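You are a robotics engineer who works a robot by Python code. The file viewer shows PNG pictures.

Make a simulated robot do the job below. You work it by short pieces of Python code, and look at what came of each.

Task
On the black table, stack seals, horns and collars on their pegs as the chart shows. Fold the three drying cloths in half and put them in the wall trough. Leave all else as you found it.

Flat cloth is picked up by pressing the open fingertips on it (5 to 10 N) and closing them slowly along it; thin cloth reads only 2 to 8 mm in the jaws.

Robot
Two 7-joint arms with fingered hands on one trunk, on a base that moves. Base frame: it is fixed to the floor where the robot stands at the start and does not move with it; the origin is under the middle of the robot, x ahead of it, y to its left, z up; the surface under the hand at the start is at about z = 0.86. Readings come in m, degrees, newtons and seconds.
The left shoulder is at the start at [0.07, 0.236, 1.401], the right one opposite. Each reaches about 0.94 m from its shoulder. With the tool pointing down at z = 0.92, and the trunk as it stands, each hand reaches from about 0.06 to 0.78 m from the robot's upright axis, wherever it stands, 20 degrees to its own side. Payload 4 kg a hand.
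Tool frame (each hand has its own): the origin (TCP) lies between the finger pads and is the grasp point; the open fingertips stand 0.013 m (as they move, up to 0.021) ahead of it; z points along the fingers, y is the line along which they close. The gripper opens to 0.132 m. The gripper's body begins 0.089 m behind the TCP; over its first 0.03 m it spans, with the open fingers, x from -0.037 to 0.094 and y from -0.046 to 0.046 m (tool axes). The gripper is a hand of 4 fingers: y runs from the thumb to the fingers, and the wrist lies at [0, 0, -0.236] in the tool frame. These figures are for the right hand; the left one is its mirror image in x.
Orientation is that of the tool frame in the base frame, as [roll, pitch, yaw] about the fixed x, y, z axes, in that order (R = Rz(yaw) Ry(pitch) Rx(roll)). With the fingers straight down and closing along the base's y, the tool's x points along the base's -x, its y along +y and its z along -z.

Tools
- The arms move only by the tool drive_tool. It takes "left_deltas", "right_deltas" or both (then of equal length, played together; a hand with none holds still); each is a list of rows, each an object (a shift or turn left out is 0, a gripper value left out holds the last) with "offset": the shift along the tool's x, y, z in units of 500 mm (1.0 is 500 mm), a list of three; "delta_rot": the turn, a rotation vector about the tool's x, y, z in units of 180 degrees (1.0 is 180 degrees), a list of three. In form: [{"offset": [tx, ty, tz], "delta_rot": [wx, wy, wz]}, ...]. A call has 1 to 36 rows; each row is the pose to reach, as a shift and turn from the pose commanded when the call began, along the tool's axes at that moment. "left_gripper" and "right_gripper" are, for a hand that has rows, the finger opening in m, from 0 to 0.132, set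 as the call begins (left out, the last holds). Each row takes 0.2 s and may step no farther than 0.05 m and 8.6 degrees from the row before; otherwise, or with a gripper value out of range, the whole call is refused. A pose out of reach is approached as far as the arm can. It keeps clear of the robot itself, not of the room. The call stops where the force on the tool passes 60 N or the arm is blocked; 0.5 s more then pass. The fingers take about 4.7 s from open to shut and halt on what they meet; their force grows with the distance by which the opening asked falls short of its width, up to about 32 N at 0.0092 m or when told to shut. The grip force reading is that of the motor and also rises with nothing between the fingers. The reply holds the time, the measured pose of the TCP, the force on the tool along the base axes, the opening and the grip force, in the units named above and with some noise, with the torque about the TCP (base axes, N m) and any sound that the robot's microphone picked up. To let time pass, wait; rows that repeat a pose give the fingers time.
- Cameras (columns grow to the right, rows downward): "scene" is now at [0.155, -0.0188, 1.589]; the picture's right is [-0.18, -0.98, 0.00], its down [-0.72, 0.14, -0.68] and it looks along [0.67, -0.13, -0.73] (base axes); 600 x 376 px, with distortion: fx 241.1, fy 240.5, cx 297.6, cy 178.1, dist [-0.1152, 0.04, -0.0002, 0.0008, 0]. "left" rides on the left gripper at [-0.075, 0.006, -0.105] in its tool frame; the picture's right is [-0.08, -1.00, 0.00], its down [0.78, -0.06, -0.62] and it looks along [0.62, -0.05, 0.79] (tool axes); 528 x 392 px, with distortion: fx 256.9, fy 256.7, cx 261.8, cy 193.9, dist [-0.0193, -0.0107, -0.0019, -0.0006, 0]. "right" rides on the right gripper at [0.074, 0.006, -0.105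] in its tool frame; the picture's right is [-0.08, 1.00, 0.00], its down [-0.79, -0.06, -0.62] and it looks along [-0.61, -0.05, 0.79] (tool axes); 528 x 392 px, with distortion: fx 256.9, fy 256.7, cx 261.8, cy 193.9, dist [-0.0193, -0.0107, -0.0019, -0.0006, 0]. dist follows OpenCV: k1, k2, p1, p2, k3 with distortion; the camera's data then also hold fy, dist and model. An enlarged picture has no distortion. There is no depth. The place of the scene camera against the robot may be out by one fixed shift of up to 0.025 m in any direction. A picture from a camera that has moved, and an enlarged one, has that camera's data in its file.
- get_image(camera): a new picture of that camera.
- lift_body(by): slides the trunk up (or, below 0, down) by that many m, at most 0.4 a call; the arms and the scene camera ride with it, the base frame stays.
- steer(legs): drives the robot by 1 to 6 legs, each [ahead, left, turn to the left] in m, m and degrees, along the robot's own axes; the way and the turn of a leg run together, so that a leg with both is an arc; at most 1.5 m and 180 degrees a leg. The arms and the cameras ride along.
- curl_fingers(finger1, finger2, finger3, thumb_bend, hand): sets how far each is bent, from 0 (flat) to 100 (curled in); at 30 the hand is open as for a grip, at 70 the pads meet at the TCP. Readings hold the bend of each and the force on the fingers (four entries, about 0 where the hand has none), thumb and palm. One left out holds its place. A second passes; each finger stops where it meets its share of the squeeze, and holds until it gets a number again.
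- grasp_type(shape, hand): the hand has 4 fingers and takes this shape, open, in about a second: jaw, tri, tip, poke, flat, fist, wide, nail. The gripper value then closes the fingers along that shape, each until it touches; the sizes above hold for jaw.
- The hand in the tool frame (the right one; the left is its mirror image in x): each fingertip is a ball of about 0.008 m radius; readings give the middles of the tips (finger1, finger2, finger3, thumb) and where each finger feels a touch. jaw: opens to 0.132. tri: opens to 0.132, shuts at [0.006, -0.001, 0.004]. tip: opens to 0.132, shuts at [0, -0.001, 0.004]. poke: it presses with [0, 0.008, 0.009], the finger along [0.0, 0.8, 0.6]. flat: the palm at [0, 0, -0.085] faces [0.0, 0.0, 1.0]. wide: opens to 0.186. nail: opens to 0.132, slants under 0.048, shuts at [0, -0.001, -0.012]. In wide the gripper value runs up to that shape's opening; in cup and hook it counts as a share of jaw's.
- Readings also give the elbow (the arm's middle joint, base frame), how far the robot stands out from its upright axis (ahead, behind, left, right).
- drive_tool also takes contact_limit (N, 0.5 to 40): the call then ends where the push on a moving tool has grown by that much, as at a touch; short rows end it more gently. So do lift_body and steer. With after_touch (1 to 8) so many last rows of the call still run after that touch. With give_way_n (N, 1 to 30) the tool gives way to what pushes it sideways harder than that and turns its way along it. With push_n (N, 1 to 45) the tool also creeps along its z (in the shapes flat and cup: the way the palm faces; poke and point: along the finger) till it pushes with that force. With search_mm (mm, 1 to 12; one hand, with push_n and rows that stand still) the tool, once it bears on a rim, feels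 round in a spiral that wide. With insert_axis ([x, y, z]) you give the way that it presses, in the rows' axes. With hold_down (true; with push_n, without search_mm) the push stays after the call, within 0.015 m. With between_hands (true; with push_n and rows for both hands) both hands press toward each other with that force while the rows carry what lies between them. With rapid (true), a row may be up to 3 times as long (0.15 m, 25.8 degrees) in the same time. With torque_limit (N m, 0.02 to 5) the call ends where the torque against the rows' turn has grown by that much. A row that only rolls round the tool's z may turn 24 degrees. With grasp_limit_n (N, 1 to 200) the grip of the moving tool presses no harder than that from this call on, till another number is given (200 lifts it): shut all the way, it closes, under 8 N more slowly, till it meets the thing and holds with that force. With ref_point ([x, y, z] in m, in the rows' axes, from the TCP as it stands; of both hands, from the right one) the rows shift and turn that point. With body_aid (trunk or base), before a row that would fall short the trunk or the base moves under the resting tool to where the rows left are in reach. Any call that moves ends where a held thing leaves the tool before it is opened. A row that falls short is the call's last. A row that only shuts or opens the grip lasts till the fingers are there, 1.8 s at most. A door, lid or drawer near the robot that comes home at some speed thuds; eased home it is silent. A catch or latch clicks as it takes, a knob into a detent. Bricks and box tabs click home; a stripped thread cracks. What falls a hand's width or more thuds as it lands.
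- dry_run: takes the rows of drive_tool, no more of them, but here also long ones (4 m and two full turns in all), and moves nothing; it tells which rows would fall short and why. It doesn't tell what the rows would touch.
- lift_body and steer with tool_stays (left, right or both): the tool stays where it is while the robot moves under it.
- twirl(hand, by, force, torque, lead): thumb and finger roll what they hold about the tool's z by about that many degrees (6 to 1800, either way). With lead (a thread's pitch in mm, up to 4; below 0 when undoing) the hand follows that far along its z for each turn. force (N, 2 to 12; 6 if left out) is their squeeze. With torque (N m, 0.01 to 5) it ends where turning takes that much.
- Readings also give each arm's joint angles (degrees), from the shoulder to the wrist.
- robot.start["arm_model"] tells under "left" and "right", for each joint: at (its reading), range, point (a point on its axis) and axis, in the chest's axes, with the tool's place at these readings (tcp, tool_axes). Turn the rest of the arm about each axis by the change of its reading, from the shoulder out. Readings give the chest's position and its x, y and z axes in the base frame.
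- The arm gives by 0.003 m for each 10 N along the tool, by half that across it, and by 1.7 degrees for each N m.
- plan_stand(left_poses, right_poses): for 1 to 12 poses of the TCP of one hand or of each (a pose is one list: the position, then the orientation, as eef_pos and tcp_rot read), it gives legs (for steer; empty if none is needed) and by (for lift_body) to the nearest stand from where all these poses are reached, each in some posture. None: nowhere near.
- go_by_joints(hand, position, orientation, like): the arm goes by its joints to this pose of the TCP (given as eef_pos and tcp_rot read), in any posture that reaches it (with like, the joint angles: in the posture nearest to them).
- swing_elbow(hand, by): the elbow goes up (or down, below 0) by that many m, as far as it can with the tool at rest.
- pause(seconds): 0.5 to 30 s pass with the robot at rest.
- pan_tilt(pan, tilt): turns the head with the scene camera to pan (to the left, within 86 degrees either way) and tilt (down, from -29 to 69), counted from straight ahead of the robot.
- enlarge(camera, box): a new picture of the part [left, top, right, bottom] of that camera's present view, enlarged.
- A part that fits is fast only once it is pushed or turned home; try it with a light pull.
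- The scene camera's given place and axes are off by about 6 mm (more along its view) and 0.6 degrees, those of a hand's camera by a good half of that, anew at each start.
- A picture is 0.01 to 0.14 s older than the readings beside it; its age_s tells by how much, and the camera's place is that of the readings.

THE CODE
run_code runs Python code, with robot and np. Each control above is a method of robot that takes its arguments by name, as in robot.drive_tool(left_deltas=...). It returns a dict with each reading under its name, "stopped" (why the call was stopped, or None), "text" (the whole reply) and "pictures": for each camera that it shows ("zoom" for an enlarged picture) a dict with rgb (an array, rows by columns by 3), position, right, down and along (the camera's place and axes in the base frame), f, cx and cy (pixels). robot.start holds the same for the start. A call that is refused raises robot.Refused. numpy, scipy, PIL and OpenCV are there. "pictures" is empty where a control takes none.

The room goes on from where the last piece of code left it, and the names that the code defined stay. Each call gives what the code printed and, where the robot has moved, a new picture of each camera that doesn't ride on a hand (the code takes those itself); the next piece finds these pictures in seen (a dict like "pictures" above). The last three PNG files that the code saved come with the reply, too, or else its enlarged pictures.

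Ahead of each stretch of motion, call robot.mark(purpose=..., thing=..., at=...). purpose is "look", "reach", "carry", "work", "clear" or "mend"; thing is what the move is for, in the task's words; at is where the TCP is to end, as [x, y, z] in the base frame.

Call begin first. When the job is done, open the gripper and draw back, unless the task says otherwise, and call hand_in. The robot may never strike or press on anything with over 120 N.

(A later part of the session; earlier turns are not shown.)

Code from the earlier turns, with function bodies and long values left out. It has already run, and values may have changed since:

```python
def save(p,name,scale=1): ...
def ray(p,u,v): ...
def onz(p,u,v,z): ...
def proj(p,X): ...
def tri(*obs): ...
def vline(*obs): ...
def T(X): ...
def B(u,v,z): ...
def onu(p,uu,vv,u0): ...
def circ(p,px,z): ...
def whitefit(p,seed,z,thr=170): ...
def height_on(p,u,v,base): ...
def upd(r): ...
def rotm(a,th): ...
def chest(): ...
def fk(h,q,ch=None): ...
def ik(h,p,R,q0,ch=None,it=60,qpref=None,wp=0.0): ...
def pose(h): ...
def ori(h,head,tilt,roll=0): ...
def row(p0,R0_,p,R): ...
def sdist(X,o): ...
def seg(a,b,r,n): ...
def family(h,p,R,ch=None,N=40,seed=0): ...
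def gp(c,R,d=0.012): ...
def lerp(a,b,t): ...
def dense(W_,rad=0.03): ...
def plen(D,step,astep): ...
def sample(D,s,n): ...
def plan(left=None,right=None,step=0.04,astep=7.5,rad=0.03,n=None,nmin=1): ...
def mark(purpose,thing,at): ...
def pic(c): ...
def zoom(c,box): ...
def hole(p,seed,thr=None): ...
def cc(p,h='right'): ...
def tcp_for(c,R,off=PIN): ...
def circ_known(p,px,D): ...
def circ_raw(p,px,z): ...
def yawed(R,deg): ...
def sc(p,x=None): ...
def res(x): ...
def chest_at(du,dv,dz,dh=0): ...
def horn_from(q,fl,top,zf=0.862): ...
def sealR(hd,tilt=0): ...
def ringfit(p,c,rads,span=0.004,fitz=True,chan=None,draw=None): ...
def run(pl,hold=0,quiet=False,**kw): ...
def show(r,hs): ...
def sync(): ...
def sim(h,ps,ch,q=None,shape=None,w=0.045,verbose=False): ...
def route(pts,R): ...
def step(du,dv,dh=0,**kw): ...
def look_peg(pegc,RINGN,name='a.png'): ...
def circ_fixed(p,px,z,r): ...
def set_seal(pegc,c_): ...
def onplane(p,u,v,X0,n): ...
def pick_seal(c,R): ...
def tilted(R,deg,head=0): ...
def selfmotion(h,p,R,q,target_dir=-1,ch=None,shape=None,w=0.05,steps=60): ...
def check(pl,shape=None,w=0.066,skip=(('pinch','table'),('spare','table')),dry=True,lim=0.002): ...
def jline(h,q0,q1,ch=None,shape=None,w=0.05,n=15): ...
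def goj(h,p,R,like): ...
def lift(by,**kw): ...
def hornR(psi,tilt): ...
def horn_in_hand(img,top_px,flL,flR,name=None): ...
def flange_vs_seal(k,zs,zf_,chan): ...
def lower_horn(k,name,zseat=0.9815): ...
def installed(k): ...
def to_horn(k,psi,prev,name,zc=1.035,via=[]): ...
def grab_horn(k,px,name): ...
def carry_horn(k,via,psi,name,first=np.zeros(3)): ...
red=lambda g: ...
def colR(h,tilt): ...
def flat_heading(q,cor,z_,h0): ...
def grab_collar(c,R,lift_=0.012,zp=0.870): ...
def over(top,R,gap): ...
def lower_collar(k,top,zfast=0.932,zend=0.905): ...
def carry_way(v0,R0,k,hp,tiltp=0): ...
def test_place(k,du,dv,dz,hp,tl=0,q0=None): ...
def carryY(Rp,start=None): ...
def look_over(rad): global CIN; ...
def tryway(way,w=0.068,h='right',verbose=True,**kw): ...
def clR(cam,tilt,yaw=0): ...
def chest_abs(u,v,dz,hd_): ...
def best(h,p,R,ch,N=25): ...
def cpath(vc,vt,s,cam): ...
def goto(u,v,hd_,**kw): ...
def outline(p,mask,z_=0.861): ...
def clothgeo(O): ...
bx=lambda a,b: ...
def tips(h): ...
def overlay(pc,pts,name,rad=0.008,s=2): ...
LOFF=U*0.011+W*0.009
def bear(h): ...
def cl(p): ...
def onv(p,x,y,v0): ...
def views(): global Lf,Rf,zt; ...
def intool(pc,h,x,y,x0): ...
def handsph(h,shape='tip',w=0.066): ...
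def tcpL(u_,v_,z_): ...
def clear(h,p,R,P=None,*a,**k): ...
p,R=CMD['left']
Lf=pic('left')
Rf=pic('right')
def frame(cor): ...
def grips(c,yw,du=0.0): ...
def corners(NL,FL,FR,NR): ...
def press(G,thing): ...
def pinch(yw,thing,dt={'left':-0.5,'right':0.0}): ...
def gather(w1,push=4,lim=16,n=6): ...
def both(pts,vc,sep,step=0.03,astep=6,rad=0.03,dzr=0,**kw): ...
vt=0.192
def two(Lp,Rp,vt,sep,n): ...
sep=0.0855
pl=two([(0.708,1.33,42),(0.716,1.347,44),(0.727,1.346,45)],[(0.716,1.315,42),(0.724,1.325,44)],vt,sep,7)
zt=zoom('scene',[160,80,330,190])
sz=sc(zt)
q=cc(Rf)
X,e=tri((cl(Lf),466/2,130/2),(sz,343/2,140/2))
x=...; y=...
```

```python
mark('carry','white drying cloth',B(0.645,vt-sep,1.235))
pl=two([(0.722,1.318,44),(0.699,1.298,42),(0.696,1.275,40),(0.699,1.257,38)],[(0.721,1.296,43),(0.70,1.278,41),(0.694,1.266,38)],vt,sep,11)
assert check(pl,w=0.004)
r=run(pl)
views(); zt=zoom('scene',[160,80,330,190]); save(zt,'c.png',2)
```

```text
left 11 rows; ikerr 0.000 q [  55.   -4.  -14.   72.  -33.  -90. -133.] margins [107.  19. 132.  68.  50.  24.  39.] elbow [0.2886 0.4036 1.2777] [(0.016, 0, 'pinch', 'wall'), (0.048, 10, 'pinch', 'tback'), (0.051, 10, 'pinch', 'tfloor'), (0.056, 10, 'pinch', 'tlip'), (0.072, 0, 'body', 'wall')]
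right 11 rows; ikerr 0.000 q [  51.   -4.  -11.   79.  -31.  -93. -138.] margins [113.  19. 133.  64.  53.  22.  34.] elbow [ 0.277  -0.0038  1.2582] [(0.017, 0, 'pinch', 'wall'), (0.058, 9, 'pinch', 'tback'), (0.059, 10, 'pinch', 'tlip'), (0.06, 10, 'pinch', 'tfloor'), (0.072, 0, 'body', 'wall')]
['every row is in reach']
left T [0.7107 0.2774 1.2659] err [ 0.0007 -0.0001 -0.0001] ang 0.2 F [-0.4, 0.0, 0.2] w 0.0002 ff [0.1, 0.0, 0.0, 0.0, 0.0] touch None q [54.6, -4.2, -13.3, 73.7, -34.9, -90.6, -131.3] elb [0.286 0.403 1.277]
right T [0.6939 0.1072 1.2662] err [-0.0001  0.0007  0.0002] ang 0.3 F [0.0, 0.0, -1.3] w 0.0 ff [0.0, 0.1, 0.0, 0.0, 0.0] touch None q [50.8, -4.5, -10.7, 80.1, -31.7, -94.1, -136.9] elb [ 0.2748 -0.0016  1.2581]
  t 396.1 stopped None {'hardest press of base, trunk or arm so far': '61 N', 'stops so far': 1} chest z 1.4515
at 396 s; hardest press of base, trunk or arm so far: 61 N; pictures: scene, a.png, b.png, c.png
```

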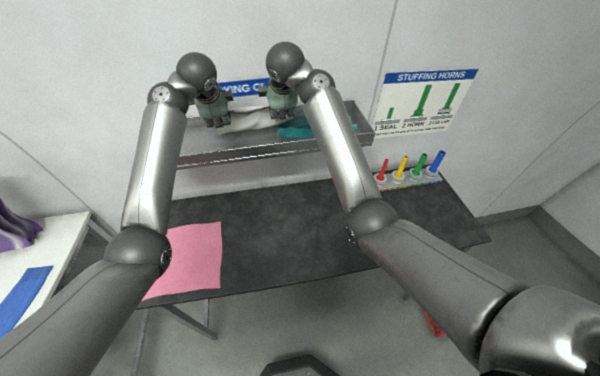

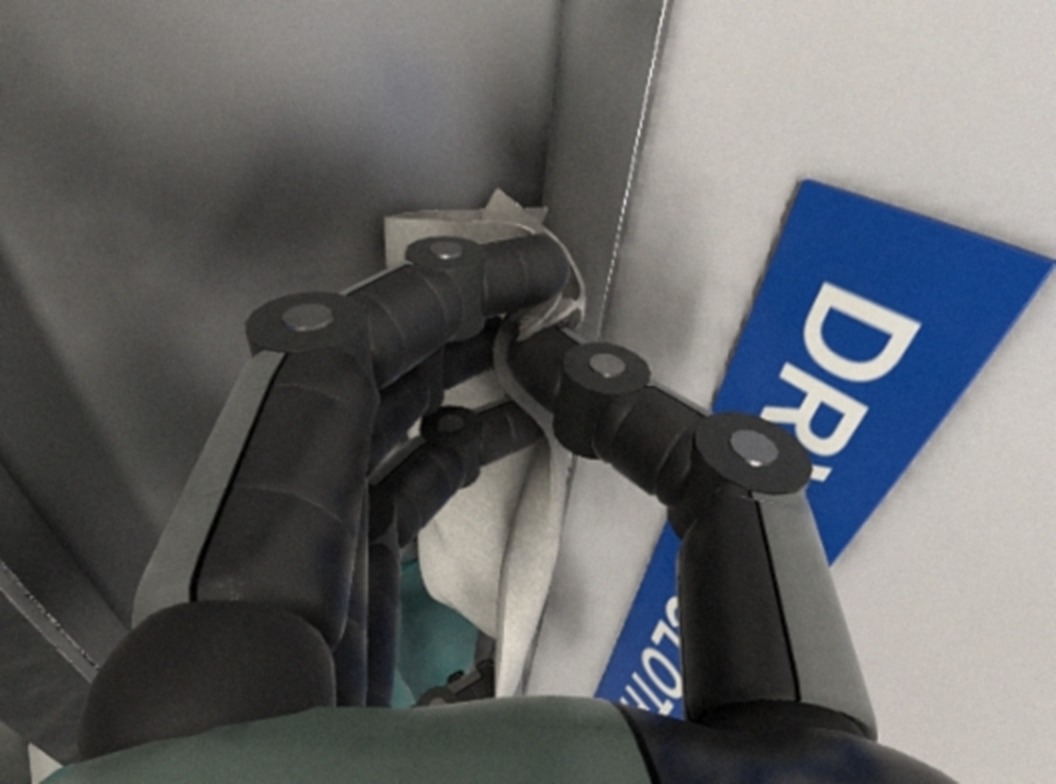

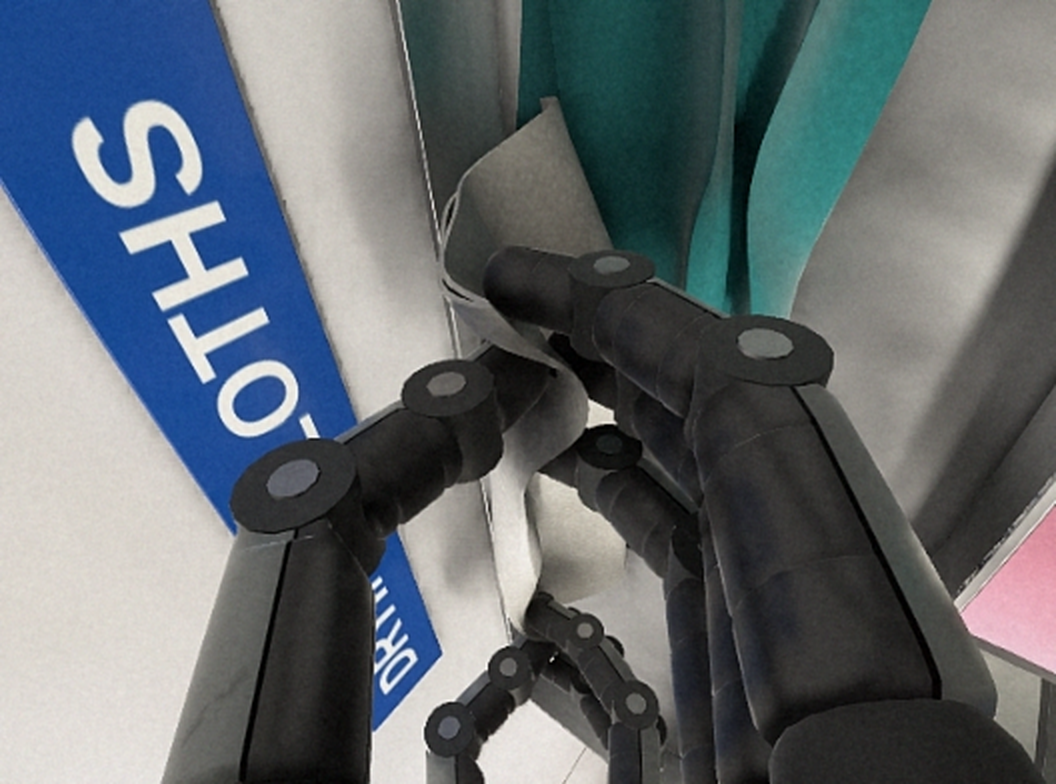

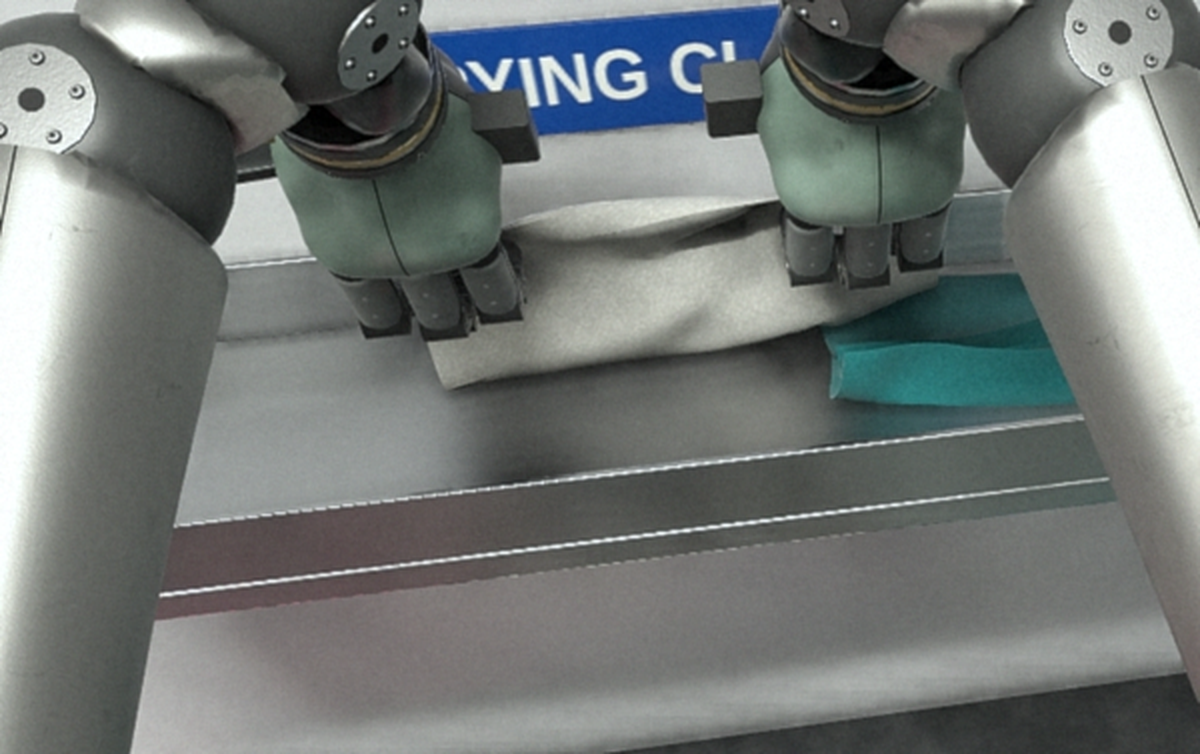

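```python
import inspect
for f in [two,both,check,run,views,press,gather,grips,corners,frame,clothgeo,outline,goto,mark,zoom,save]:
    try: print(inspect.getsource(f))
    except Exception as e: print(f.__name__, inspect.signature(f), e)
print(vt,sep,LOFF)
Lf,Rf=views()
```

```text
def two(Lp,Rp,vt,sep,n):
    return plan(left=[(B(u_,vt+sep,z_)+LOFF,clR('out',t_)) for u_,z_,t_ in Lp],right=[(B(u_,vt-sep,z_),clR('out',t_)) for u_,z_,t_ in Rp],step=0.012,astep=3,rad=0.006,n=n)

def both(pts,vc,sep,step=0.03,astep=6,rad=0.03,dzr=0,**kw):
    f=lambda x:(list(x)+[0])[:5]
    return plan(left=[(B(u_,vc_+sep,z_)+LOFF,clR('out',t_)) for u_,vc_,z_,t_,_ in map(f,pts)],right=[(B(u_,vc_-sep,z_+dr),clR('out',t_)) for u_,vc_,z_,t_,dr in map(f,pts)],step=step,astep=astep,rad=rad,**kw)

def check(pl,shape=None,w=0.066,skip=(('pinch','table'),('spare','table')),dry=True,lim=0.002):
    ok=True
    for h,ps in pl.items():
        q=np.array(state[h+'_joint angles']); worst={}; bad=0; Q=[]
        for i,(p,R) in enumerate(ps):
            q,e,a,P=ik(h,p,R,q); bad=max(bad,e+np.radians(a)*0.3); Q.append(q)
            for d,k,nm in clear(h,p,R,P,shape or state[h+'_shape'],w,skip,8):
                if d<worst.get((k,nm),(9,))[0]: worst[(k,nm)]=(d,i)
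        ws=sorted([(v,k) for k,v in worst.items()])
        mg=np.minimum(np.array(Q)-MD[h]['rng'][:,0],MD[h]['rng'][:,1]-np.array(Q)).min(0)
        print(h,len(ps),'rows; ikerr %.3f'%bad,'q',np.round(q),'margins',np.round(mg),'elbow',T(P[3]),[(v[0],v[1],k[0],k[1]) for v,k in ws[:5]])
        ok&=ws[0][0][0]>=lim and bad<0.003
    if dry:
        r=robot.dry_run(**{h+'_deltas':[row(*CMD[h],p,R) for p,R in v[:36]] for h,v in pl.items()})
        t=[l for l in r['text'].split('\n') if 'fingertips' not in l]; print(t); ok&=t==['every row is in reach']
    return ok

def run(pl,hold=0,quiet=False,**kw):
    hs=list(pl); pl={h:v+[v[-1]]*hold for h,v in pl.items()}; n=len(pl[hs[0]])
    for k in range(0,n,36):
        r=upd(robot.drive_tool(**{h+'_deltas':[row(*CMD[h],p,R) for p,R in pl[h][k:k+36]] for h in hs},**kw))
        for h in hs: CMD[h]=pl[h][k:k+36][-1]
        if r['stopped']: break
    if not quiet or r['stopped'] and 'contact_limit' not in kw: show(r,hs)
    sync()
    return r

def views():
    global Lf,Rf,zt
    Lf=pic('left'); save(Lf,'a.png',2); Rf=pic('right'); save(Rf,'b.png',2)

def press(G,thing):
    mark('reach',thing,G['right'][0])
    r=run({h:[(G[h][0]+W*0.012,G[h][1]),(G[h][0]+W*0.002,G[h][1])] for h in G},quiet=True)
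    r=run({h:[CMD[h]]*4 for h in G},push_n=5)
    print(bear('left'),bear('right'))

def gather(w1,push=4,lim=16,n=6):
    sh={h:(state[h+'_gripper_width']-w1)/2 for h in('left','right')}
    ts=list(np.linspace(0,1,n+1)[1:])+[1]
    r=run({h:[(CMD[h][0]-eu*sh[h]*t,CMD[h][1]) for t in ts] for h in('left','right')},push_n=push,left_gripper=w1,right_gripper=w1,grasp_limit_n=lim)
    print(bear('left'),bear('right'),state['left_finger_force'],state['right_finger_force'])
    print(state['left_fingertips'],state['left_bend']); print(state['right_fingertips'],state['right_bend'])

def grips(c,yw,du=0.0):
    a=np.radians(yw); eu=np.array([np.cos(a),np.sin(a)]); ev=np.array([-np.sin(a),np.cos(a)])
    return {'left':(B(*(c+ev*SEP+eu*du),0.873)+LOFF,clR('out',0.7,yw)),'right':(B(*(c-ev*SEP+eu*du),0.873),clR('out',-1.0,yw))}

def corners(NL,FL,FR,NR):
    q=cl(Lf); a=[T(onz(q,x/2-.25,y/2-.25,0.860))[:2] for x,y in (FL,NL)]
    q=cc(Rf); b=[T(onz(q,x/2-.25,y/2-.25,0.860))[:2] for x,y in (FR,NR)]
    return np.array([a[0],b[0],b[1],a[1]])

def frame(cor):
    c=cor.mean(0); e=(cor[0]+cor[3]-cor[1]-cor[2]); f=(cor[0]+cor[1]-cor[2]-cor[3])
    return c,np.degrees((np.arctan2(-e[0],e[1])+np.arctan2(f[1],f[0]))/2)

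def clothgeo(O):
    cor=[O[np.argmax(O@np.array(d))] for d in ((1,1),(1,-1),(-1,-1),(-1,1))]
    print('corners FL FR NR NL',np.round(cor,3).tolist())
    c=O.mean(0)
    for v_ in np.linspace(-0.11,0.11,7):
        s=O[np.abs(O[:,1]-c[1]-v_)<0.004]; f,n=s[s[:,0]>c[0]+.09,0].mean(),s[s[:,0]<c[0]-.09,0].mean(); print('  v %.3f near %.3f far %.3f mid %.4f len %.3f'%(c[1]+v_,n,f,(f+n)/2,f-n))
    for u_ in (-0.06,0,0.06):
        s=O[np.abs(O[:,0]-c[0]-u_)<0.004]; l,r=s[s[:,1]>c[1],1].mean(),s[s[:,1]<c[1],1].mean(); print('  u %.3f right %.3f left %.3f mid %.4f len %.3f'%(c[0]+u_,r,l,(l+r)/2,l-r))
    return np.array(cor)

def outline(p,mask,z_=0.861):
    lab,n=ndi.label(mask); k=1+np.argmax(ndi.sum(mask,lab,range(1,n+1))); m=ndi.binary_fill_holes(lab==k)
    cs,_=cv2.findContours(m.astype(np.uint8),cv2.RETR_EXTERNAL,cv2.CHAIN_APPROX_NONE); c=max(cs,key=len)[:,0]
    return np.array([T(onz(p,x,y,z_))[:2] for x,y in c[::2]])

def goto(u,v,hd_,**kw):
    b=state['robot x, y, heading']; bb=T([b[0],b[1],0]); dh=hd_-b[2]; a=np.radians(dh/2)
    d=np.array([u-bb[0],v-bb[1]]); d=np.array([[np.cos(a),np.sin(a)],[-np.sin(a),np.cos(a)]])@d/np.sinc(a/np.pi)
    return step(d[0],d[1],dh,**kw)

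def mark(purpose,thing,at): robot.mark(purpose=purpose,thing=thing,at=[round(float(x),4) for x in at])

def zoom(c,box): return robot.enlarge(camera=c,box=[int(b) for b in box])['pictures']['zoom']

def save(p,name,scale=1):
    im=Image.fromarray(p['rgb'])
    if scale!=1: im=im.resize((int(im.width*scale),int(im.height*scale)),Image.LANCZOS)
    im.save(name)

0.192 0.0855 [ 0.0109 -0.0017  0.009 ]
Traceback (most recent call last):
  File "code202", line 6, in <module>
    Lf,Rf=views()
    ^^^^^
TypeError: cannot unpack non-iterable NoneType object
at 396 s; hardest press of base, trunk or arm so far: 61 N; pictures: a.png, b.png
```

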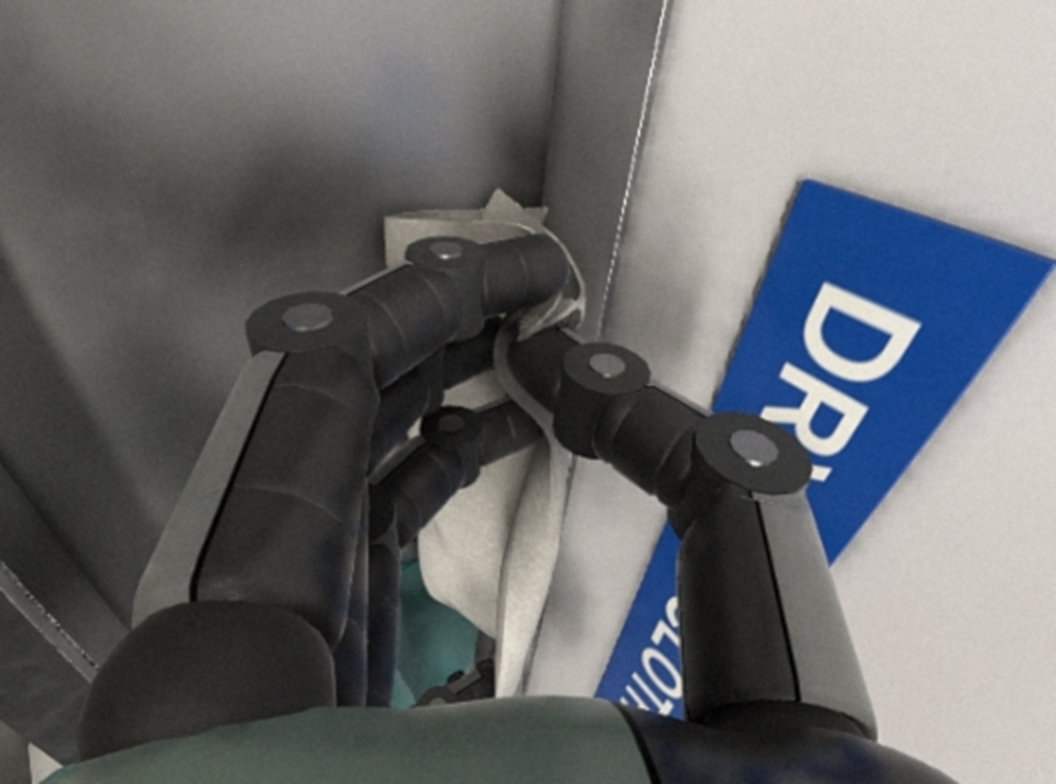

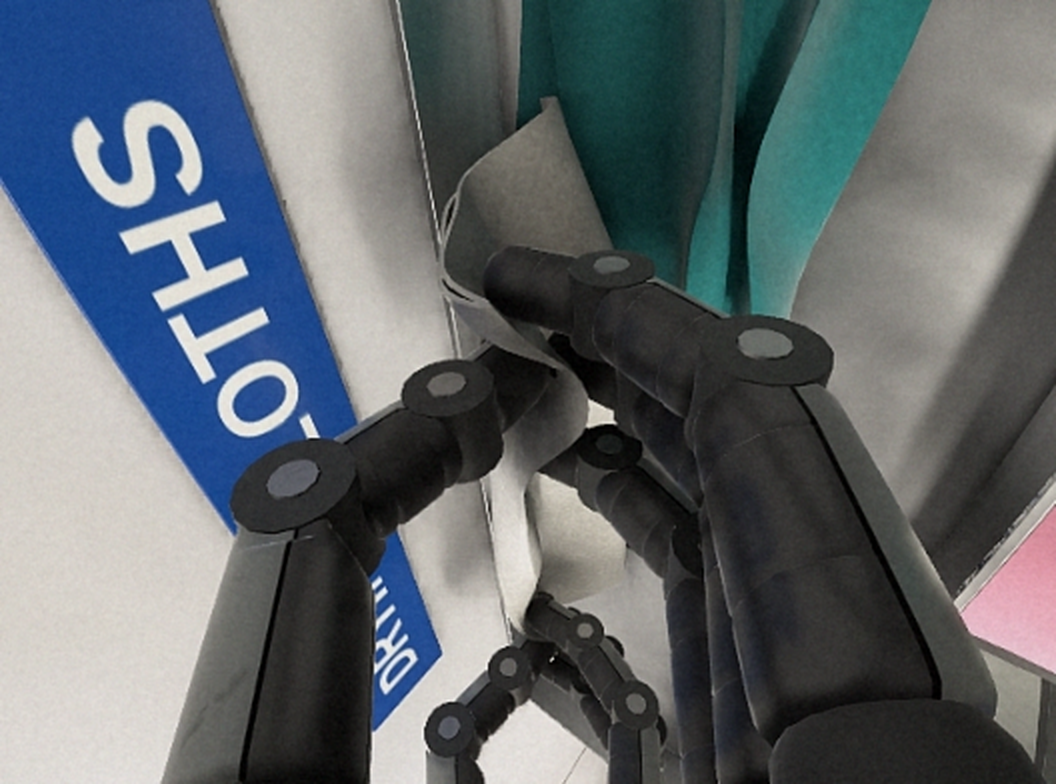

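```python
pl=two([(0.68,1.243,30),(0.667,1.222,21)],[(0.67,1.258,30),(0.647,1.236,19)],vt,sep,7)
assert check(pl)
mark('carry','white drying cloth',pl['right'][-1][0])
r=run(pl)
views()
p=pic('scene'); print(proj(sc(p),B(0.68,0.19,1.2)))
x,y=proj(sc(p),B(0.68,0.19,1.2)); zt=zoom('scene',[x-110,y-70,x+110,y+70]); save(zt,'c.png')
```

```text
left 7 rows; ikerr 0.000 q [  58.  -11.   -2.   63.  -35. -103. -137.] margins [112.  12. 135.  61.  48.  12.  35.] elbow [0.2939 0.3689 1.298 ] [(0.007, 6, 'pinch', 'tfloor'), (0.008, 6, 'pinch', 'tlip'), (0.022, 0, 'pinch', 'wall'), (0.039, 3, 'pinch', 'tback'), (0.07, 6, 'body', 'tlip')]
right 7 rows; ikerr 0.000 q [  53.  -12.    0.   73.  -31. -110. -144.] margins [117.  11. 138.  66.  52.   5.  28.] elbow [0.2794 0.0391 1.2743] [(0.0, 6, 'pinch', 'tlip'), (0.023, 6, 'pinch', 'tfloor'), (0.029, 0, 'pinch', 'wall'), (0.057, 0, 'pinch', 'tback'), (0.085, 6, 'body', 'tlip')]
['every row is in reach']
Traceback (most recent call last):
  File "code203", line 2, in <module>
    assert check(pl)
           ~~~~~^^^^
AssertionError
at 396 s; hardest press of base, trunk or arm so far: 61 N; pictures: scene
```

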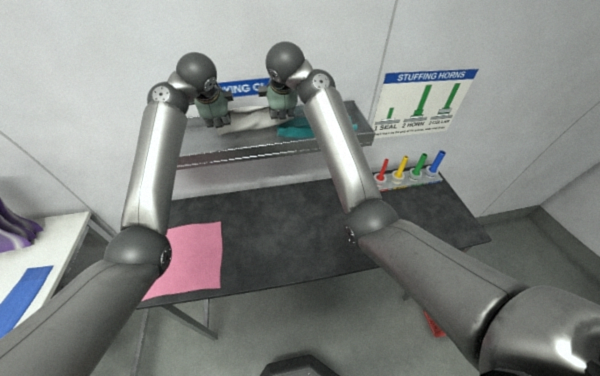

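```python
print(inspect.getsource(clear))
assert check(pl,w=0.011)
mark('carry','white drying cloth',pl['right'][-1][0])
r=run(pl)
views()
p=pic('scene')
x,y=proj(sc(p),B(0.68,0.19,1.2)); zt=zoom('scene',[x-80,y-50,x+80,y+50]); save(zt,'c.png')
```

```text
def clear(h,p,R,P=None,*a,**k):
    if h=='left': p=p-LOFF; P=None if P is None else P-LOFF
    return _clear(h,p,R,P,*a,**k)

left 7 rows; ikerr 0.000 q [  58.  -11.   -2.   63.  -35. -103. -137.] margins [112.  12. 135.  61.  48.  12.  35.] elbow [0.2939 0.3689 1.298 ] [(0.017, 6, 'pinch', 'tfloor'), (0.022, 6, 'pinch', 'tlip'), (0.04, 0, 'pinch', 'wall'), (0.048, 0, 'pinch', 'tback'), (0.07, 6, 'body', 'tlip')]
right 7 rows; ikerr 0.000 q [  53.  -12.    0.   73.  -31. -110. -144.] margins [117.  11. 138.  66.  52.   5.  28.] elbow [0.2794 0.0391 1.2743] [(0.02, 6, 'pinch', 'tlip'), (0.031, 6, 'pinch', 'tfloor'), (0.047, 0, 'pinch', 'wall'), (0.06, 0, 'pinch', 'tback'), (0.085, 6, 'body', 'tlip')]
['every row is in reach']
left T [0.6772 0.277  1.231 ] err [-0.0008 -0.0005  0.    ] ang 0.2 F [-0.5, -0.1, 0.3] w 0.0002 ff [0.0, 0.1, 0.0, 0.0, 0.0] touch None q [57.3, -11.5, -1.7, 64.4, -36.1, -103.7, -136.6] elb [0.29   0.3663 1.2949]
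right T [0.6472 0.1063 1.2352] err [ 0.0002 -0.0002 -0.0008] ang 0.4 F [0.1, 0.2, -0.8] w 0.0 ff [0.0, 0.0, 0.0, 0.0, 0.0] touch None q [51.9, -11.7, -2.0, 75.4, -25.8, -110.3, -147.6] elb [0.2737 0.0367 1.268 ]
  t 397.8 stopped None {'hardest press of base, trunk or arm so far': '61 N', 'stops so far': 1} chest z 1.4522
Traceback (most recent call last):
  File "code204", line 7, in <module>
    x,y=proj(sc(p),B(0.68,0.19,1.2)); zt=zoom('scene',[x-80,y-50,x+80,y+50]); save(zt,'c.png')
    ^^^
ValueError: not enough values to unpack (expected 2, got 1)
at 398 s; hardest press of base, trunk or arm so far: 61 N; pictures: scene, a.png, b.png
```

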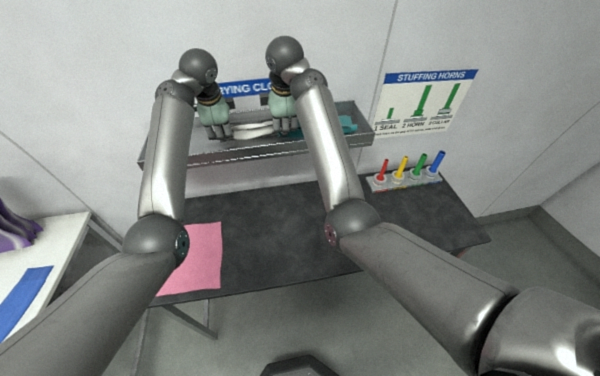

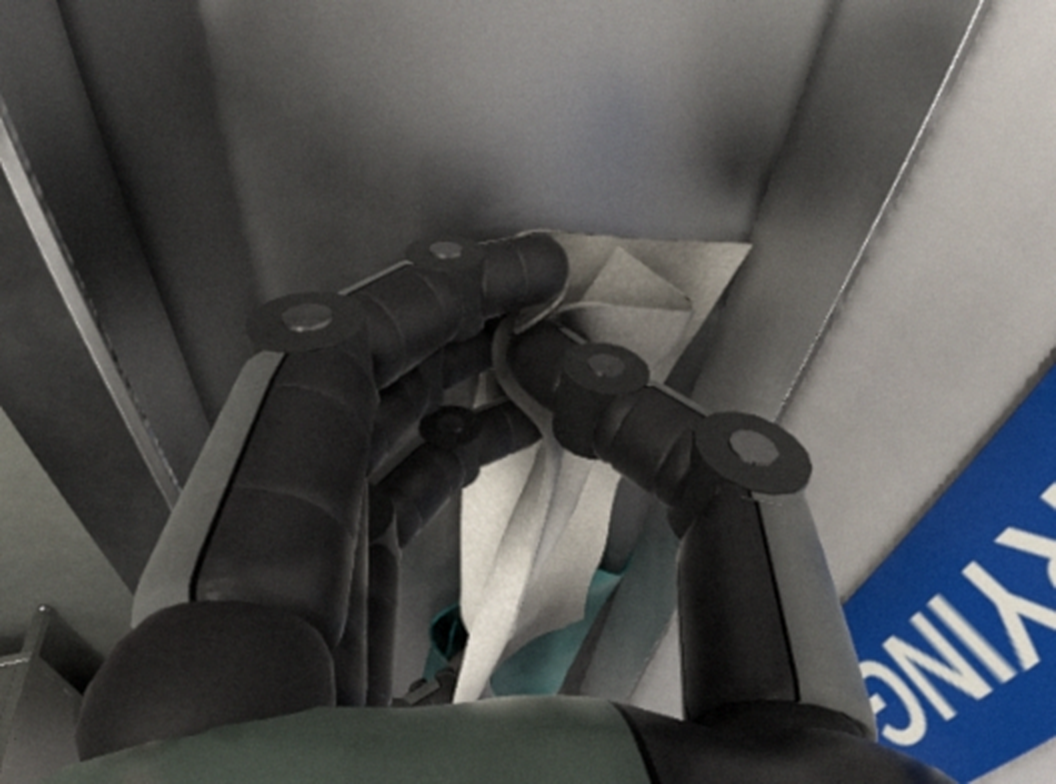

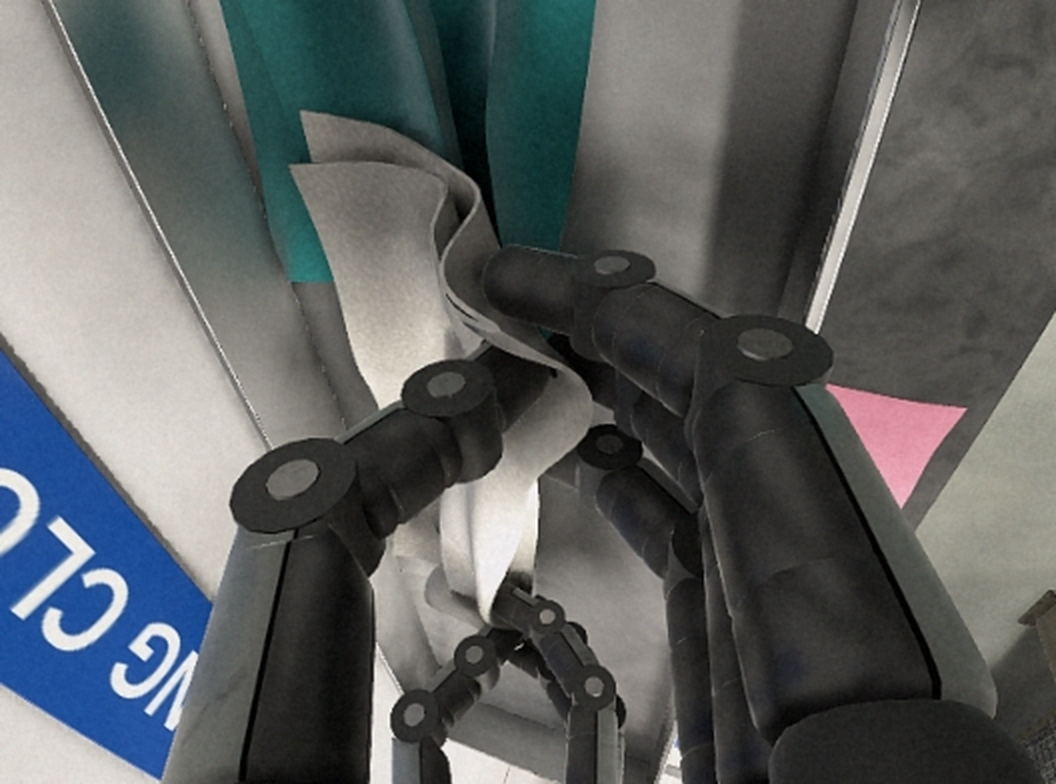

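```python
z1=zoom('left',[230,90,400,230]); save(z1,'a.png')
z2=zoom('right',[170,230,340,370]); save(z2,'b.png')
zt=zoom('scene',[190,90,340,170]); save(zt,'c.png')
q=cl(Lf)
for nm,(x,y,z_) in dict(bottom=(751,245,1.189),topcorner=(619,246,1.192),fold=(690,303,1.20)).items(): print(nm,T(onz(q,x/2-.25,y/2-.25,z_)))
q=cc(Rf)
for nm,(x,y,z_) in dict(bottom=(300,111,1.20),topcorner=(290,165,1.21)).items(): print(nm,T(onz(q,x/2-.25,y/2-.25,z_)))
```

```text
bottom [0.7637 0.2873 1.189 ]
topcorner [0.7079 0.2924 1.192 ]
fold [0.7343 0.2741 1.2   ]
bottom [0.7221 0.0552 1.2   ]
topcorner [0.7222 0.0666 1.21  ]
at 398 s; hardest press of base, trunk or arm so far: 61 N; pictures: a.png, b.png, c.png
```

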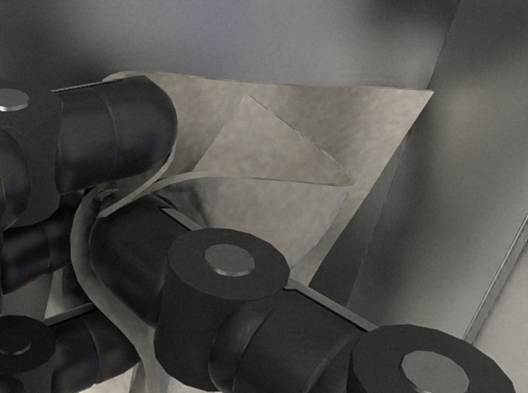

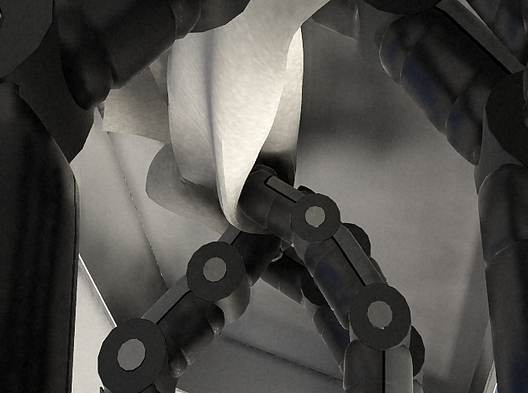

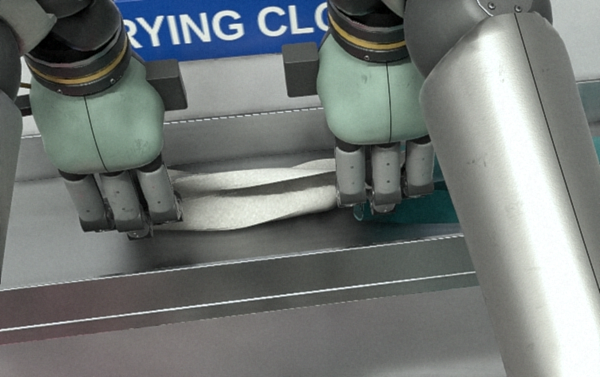

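```python
pl=two([(0.685,1.262,32),(0.71,1.295,44),(0.727,1.300,48)],[(0.662,1.252,26),(0.685,1.272,36),(0.698,1.277,40)],vt,sep,9)
assert check(pl,w=0.011)
mark('mend','white drying cloth',pl['left'][-1][0])
r=run(pl)
views()
z1=zoom('left',[150,60,320,200]); save(z1,'c.png')
```

```text
left 9 rows; ikerr 0.000 q [  58.    1.  -21.   73.  -32.  -81. -128.] margins [112.  12. 126.  62.  47.  13.  36.] elbow [0.2988 0.4311 1.294 ] [(0.014, 8, 'pinch', 'wall'), (0.024, 0, 'pinch', 'tfloor'), (0.027, 0, 'pinch', 'tlip'), (0.059, 0, 'pinch', 'tback'), (0.074, 0, 'body', 'tlip')]
right 9 rows; ikerr 0.000 q [  51.   -3.  -13.   80.  -26.  -92. -141.] margins [117.  12. 134.  64.  57.   6.  25.] elbow [ 0.2771 -0.0075  1.2584] [(0.023, 0, 'pinch', 'tlip'), (0.034, 0, 'pinch', 'tfloor'), (0.04, 8, 'pinch', 'wall'), (0.062, 8, 'pinch', 'tback'), (0.086, 0, 'body', 'tlip')]
['every row is in reach']
left T [0.738  0.2774 1.3093] err [ 0.     -0.0001  0.0003] ang 0.0 F [-1.6, -1.9, -0.2] w 0.0005 ff [0.0, 0.0, 0.0, 0.0, 0.0] touch None q [57.2, 0.6, -20.7, 75.2, -29.8, -82.3, -130.1] elb [0.2942 0.4286 1.2889]
right T [0.6981 0.1065 1.2775] err [0.0001 0.     0.0005] ang 0.2 F [1.3, 2.2, -0.4] w 0.0 ff [0.1, 0.0, 0.1, 0.1, 0.0] touch None q [50.7, -3.5, -12.4, 81.6, -26.8, -92.8, -140.1] elb [ 0.2746 -0.007   1.2569]
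  t 400.0 stopped None {'hardest press of base, trunk or arm so far': '61 N', 'stops so far': 1} chest z 1.4522
at 400 s; hardest press of base, trunk or arm so far: 61 N; pictures: scene, a.png, b.png, c.png
```

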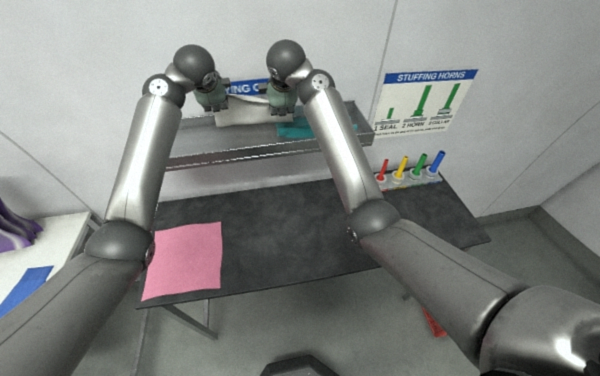

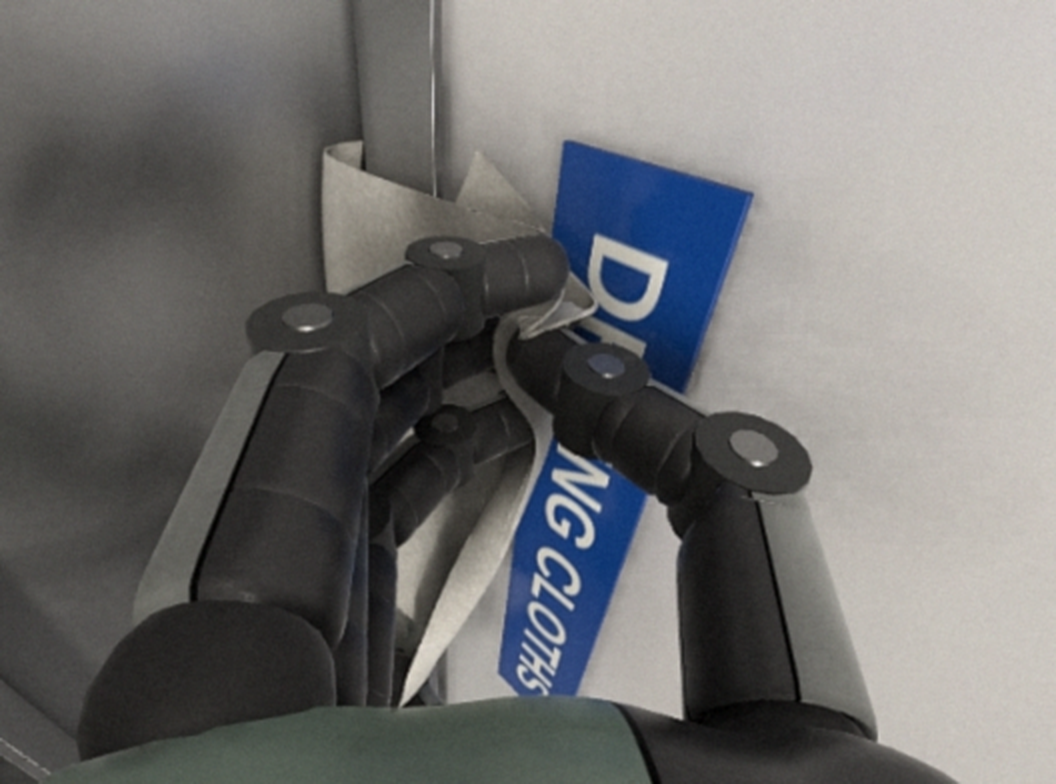

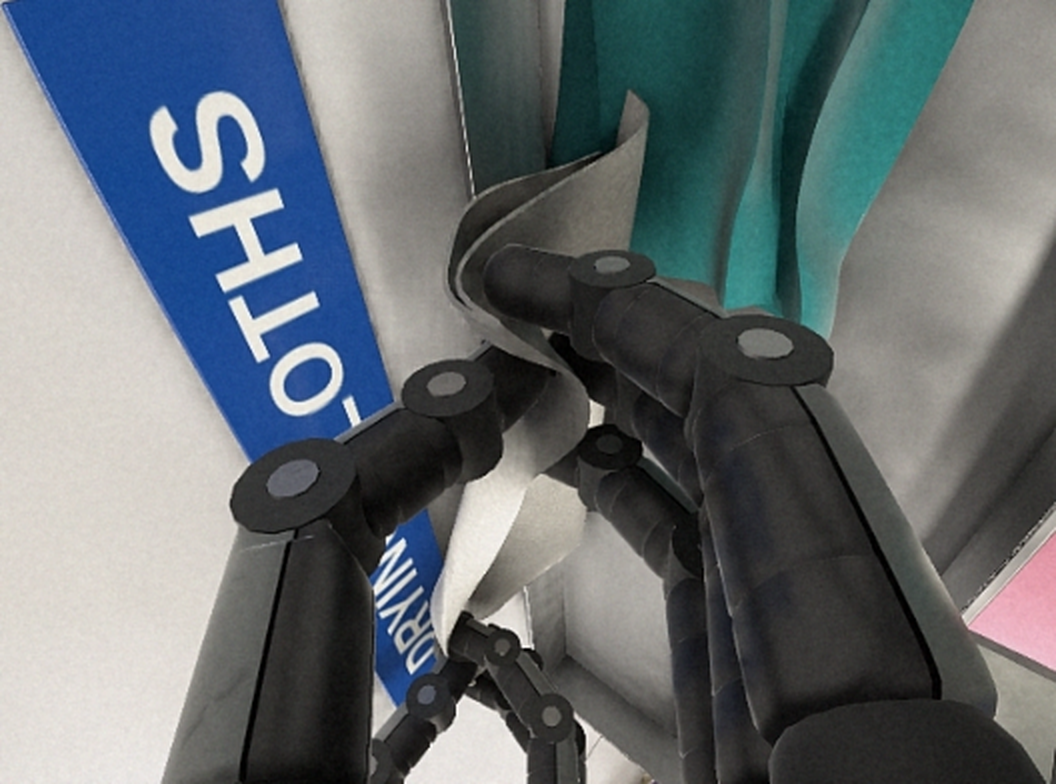

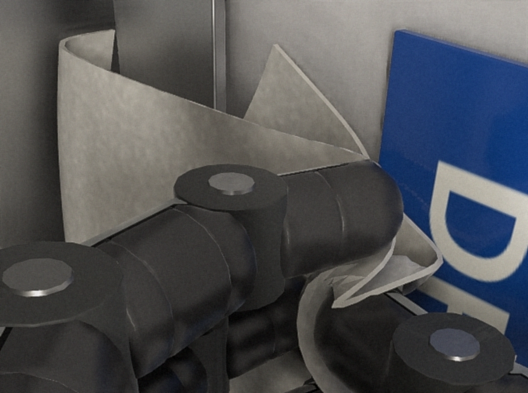

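```python
q=cl(Lf)
for u_ in (0.725,0.735,0.745,0.755): print('top',T(onu(q,476/2-.25,149/2-.25,u_)))
print('bottom',T(onz(q,362/2-.25,141/2-.25,1.189)),T(onz(q,326/2-.25,150/2-.25,1.192)))
q=cc(Rf)
for z_ in (1.195,1.205,1.215): print('r bottom',T(onz(q,630/2-.25,88/2-.25,z_)),'r top?',T(onz(q,615/2-.25,150/2-.25,z_)))
zt=zoom('scene',[190,80,320,160]); save(zt,'c.png')
z2=zoom('right',[200,20,370,160]); save(z2,'b.png')
z3=zoom('right',[190,220,340,340]); save(z3,'a.png')
```

```text
top [0.725  0.3247 1.284 ]
top [0.735  0.3213 1.2737]
top [0.745  0.3179 1.2634]
top [0.755  0.3145 1.2531]
bottom [0.7593 0.3032 1.189 ] [0.7428 0.3028 1.192 ]
r bottom [0.7229 0.0598 1.195 ] r top? [0.7276 0.0779 1.195 ]
r bottom [0.717  0.0581 1.205 ] r top? [0.7214 0.075  1.205 ]
r bottom [0.7111 0.0564 1.215 ] r top? [0.7152 0.0721 1.215 ]
at 400 s; hardest press of base, trunk or arm so far: 61 N; pictures: c.png, b.png, a.png
```

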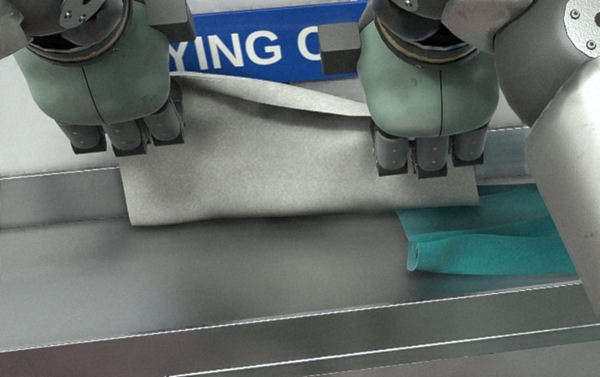

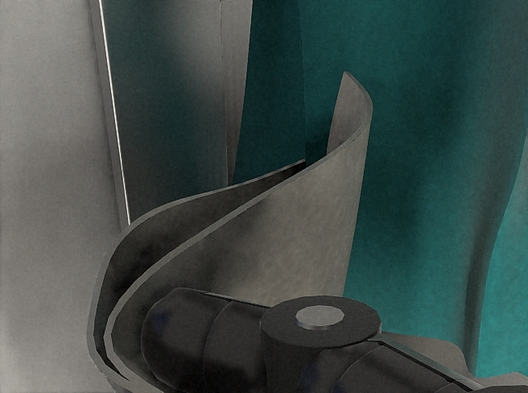

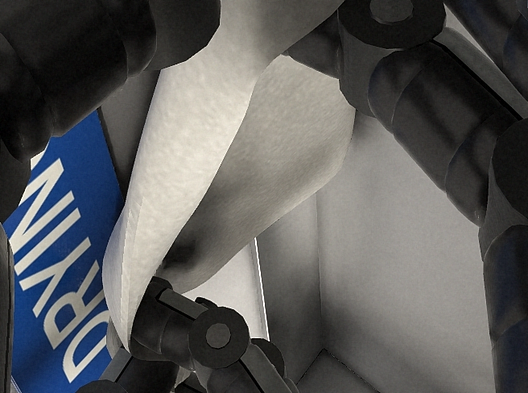

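```python
pl=two([(0.719,1.28,46),(0.72,1.248,46)],[(0.68,1.262,32),(0.668,1.248,27)],vt,sep,7)
assert check(pl,w=0.011)
mark('carry','white drying cloth',pl['left'][-1][0])
r=run(pl)
views()
zt=zoom('scene',[190,90,320,170]); save(zt,'c.png')
```

```text
left 7 rows; ikerr 0.000 q [  54.    2.  -24.   74.  -28.  -79. -129.] margins [113.  23. 123.  70.  54.  33.  42.] elbow [0.2853 0.4374 1.27  ] [(0.016, 0, 'pinch', 'wall'), (0.028, 6, 'pinch', 'tback'), (0.038, 6, 'pinch', 'tfloor'), (0.064, 6, 'pinch', 'tlip'), (0.068, 6, 'body', 'tlip')]
right 7 rows; ikerr 0.000 q [  52.   -9.   -5.   76.  -27. -103. -145.] margins [117.  14. 135.  64.  57.  12.  27.] elbow [0.2772 0.0225 1.2655] [(0.038, 6, 'pinch', 'tlip'), (0.042, 0, 'pinch', 'wall'), (0.042, 6, 'pinch', 'tfloor'), (0.062, 0, 'pinch', 'tback'), (0.087, 6, 'body', 'tlip')]
['every row is in reach']
left T [0.7307 0.2764 1.2574] err [-0.0003 -0.0011  0.0004] ang 0.1 F [-3.5, -4.0, 0.2] w 0.0002 ff [0.0, 0.1, 0.0, 0.0, 0.0] touch None q [53.4, 2.2, -23.3, 75.4, -29.5, -79.8, -128.1] elb [0.2828 0.4372 1.269 ]
right T [0.6681 0.1082 1.2474] err [ 0.0001  0.0017 -0.0006] ang 0.2 F [2.8, 3.8, -1.0] w 0.0 ff [0.1, 0.0, 0.0, 0.0, 0.1] touch None q [51.3, -9.4, -5.0, 77.3, -28.0, -103.8, -144.3] elb [0.2736 0.0244 1.2629]
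  t 401.9 stopped None {'hardest press of base, trunk or arm so far': '61 N', 'stops so far': 1} chest z 1.4523
at 402 s; hardest press of base, trunk or arm so far: 61 N; pictures: scene, a.png, b.png, c.png
```

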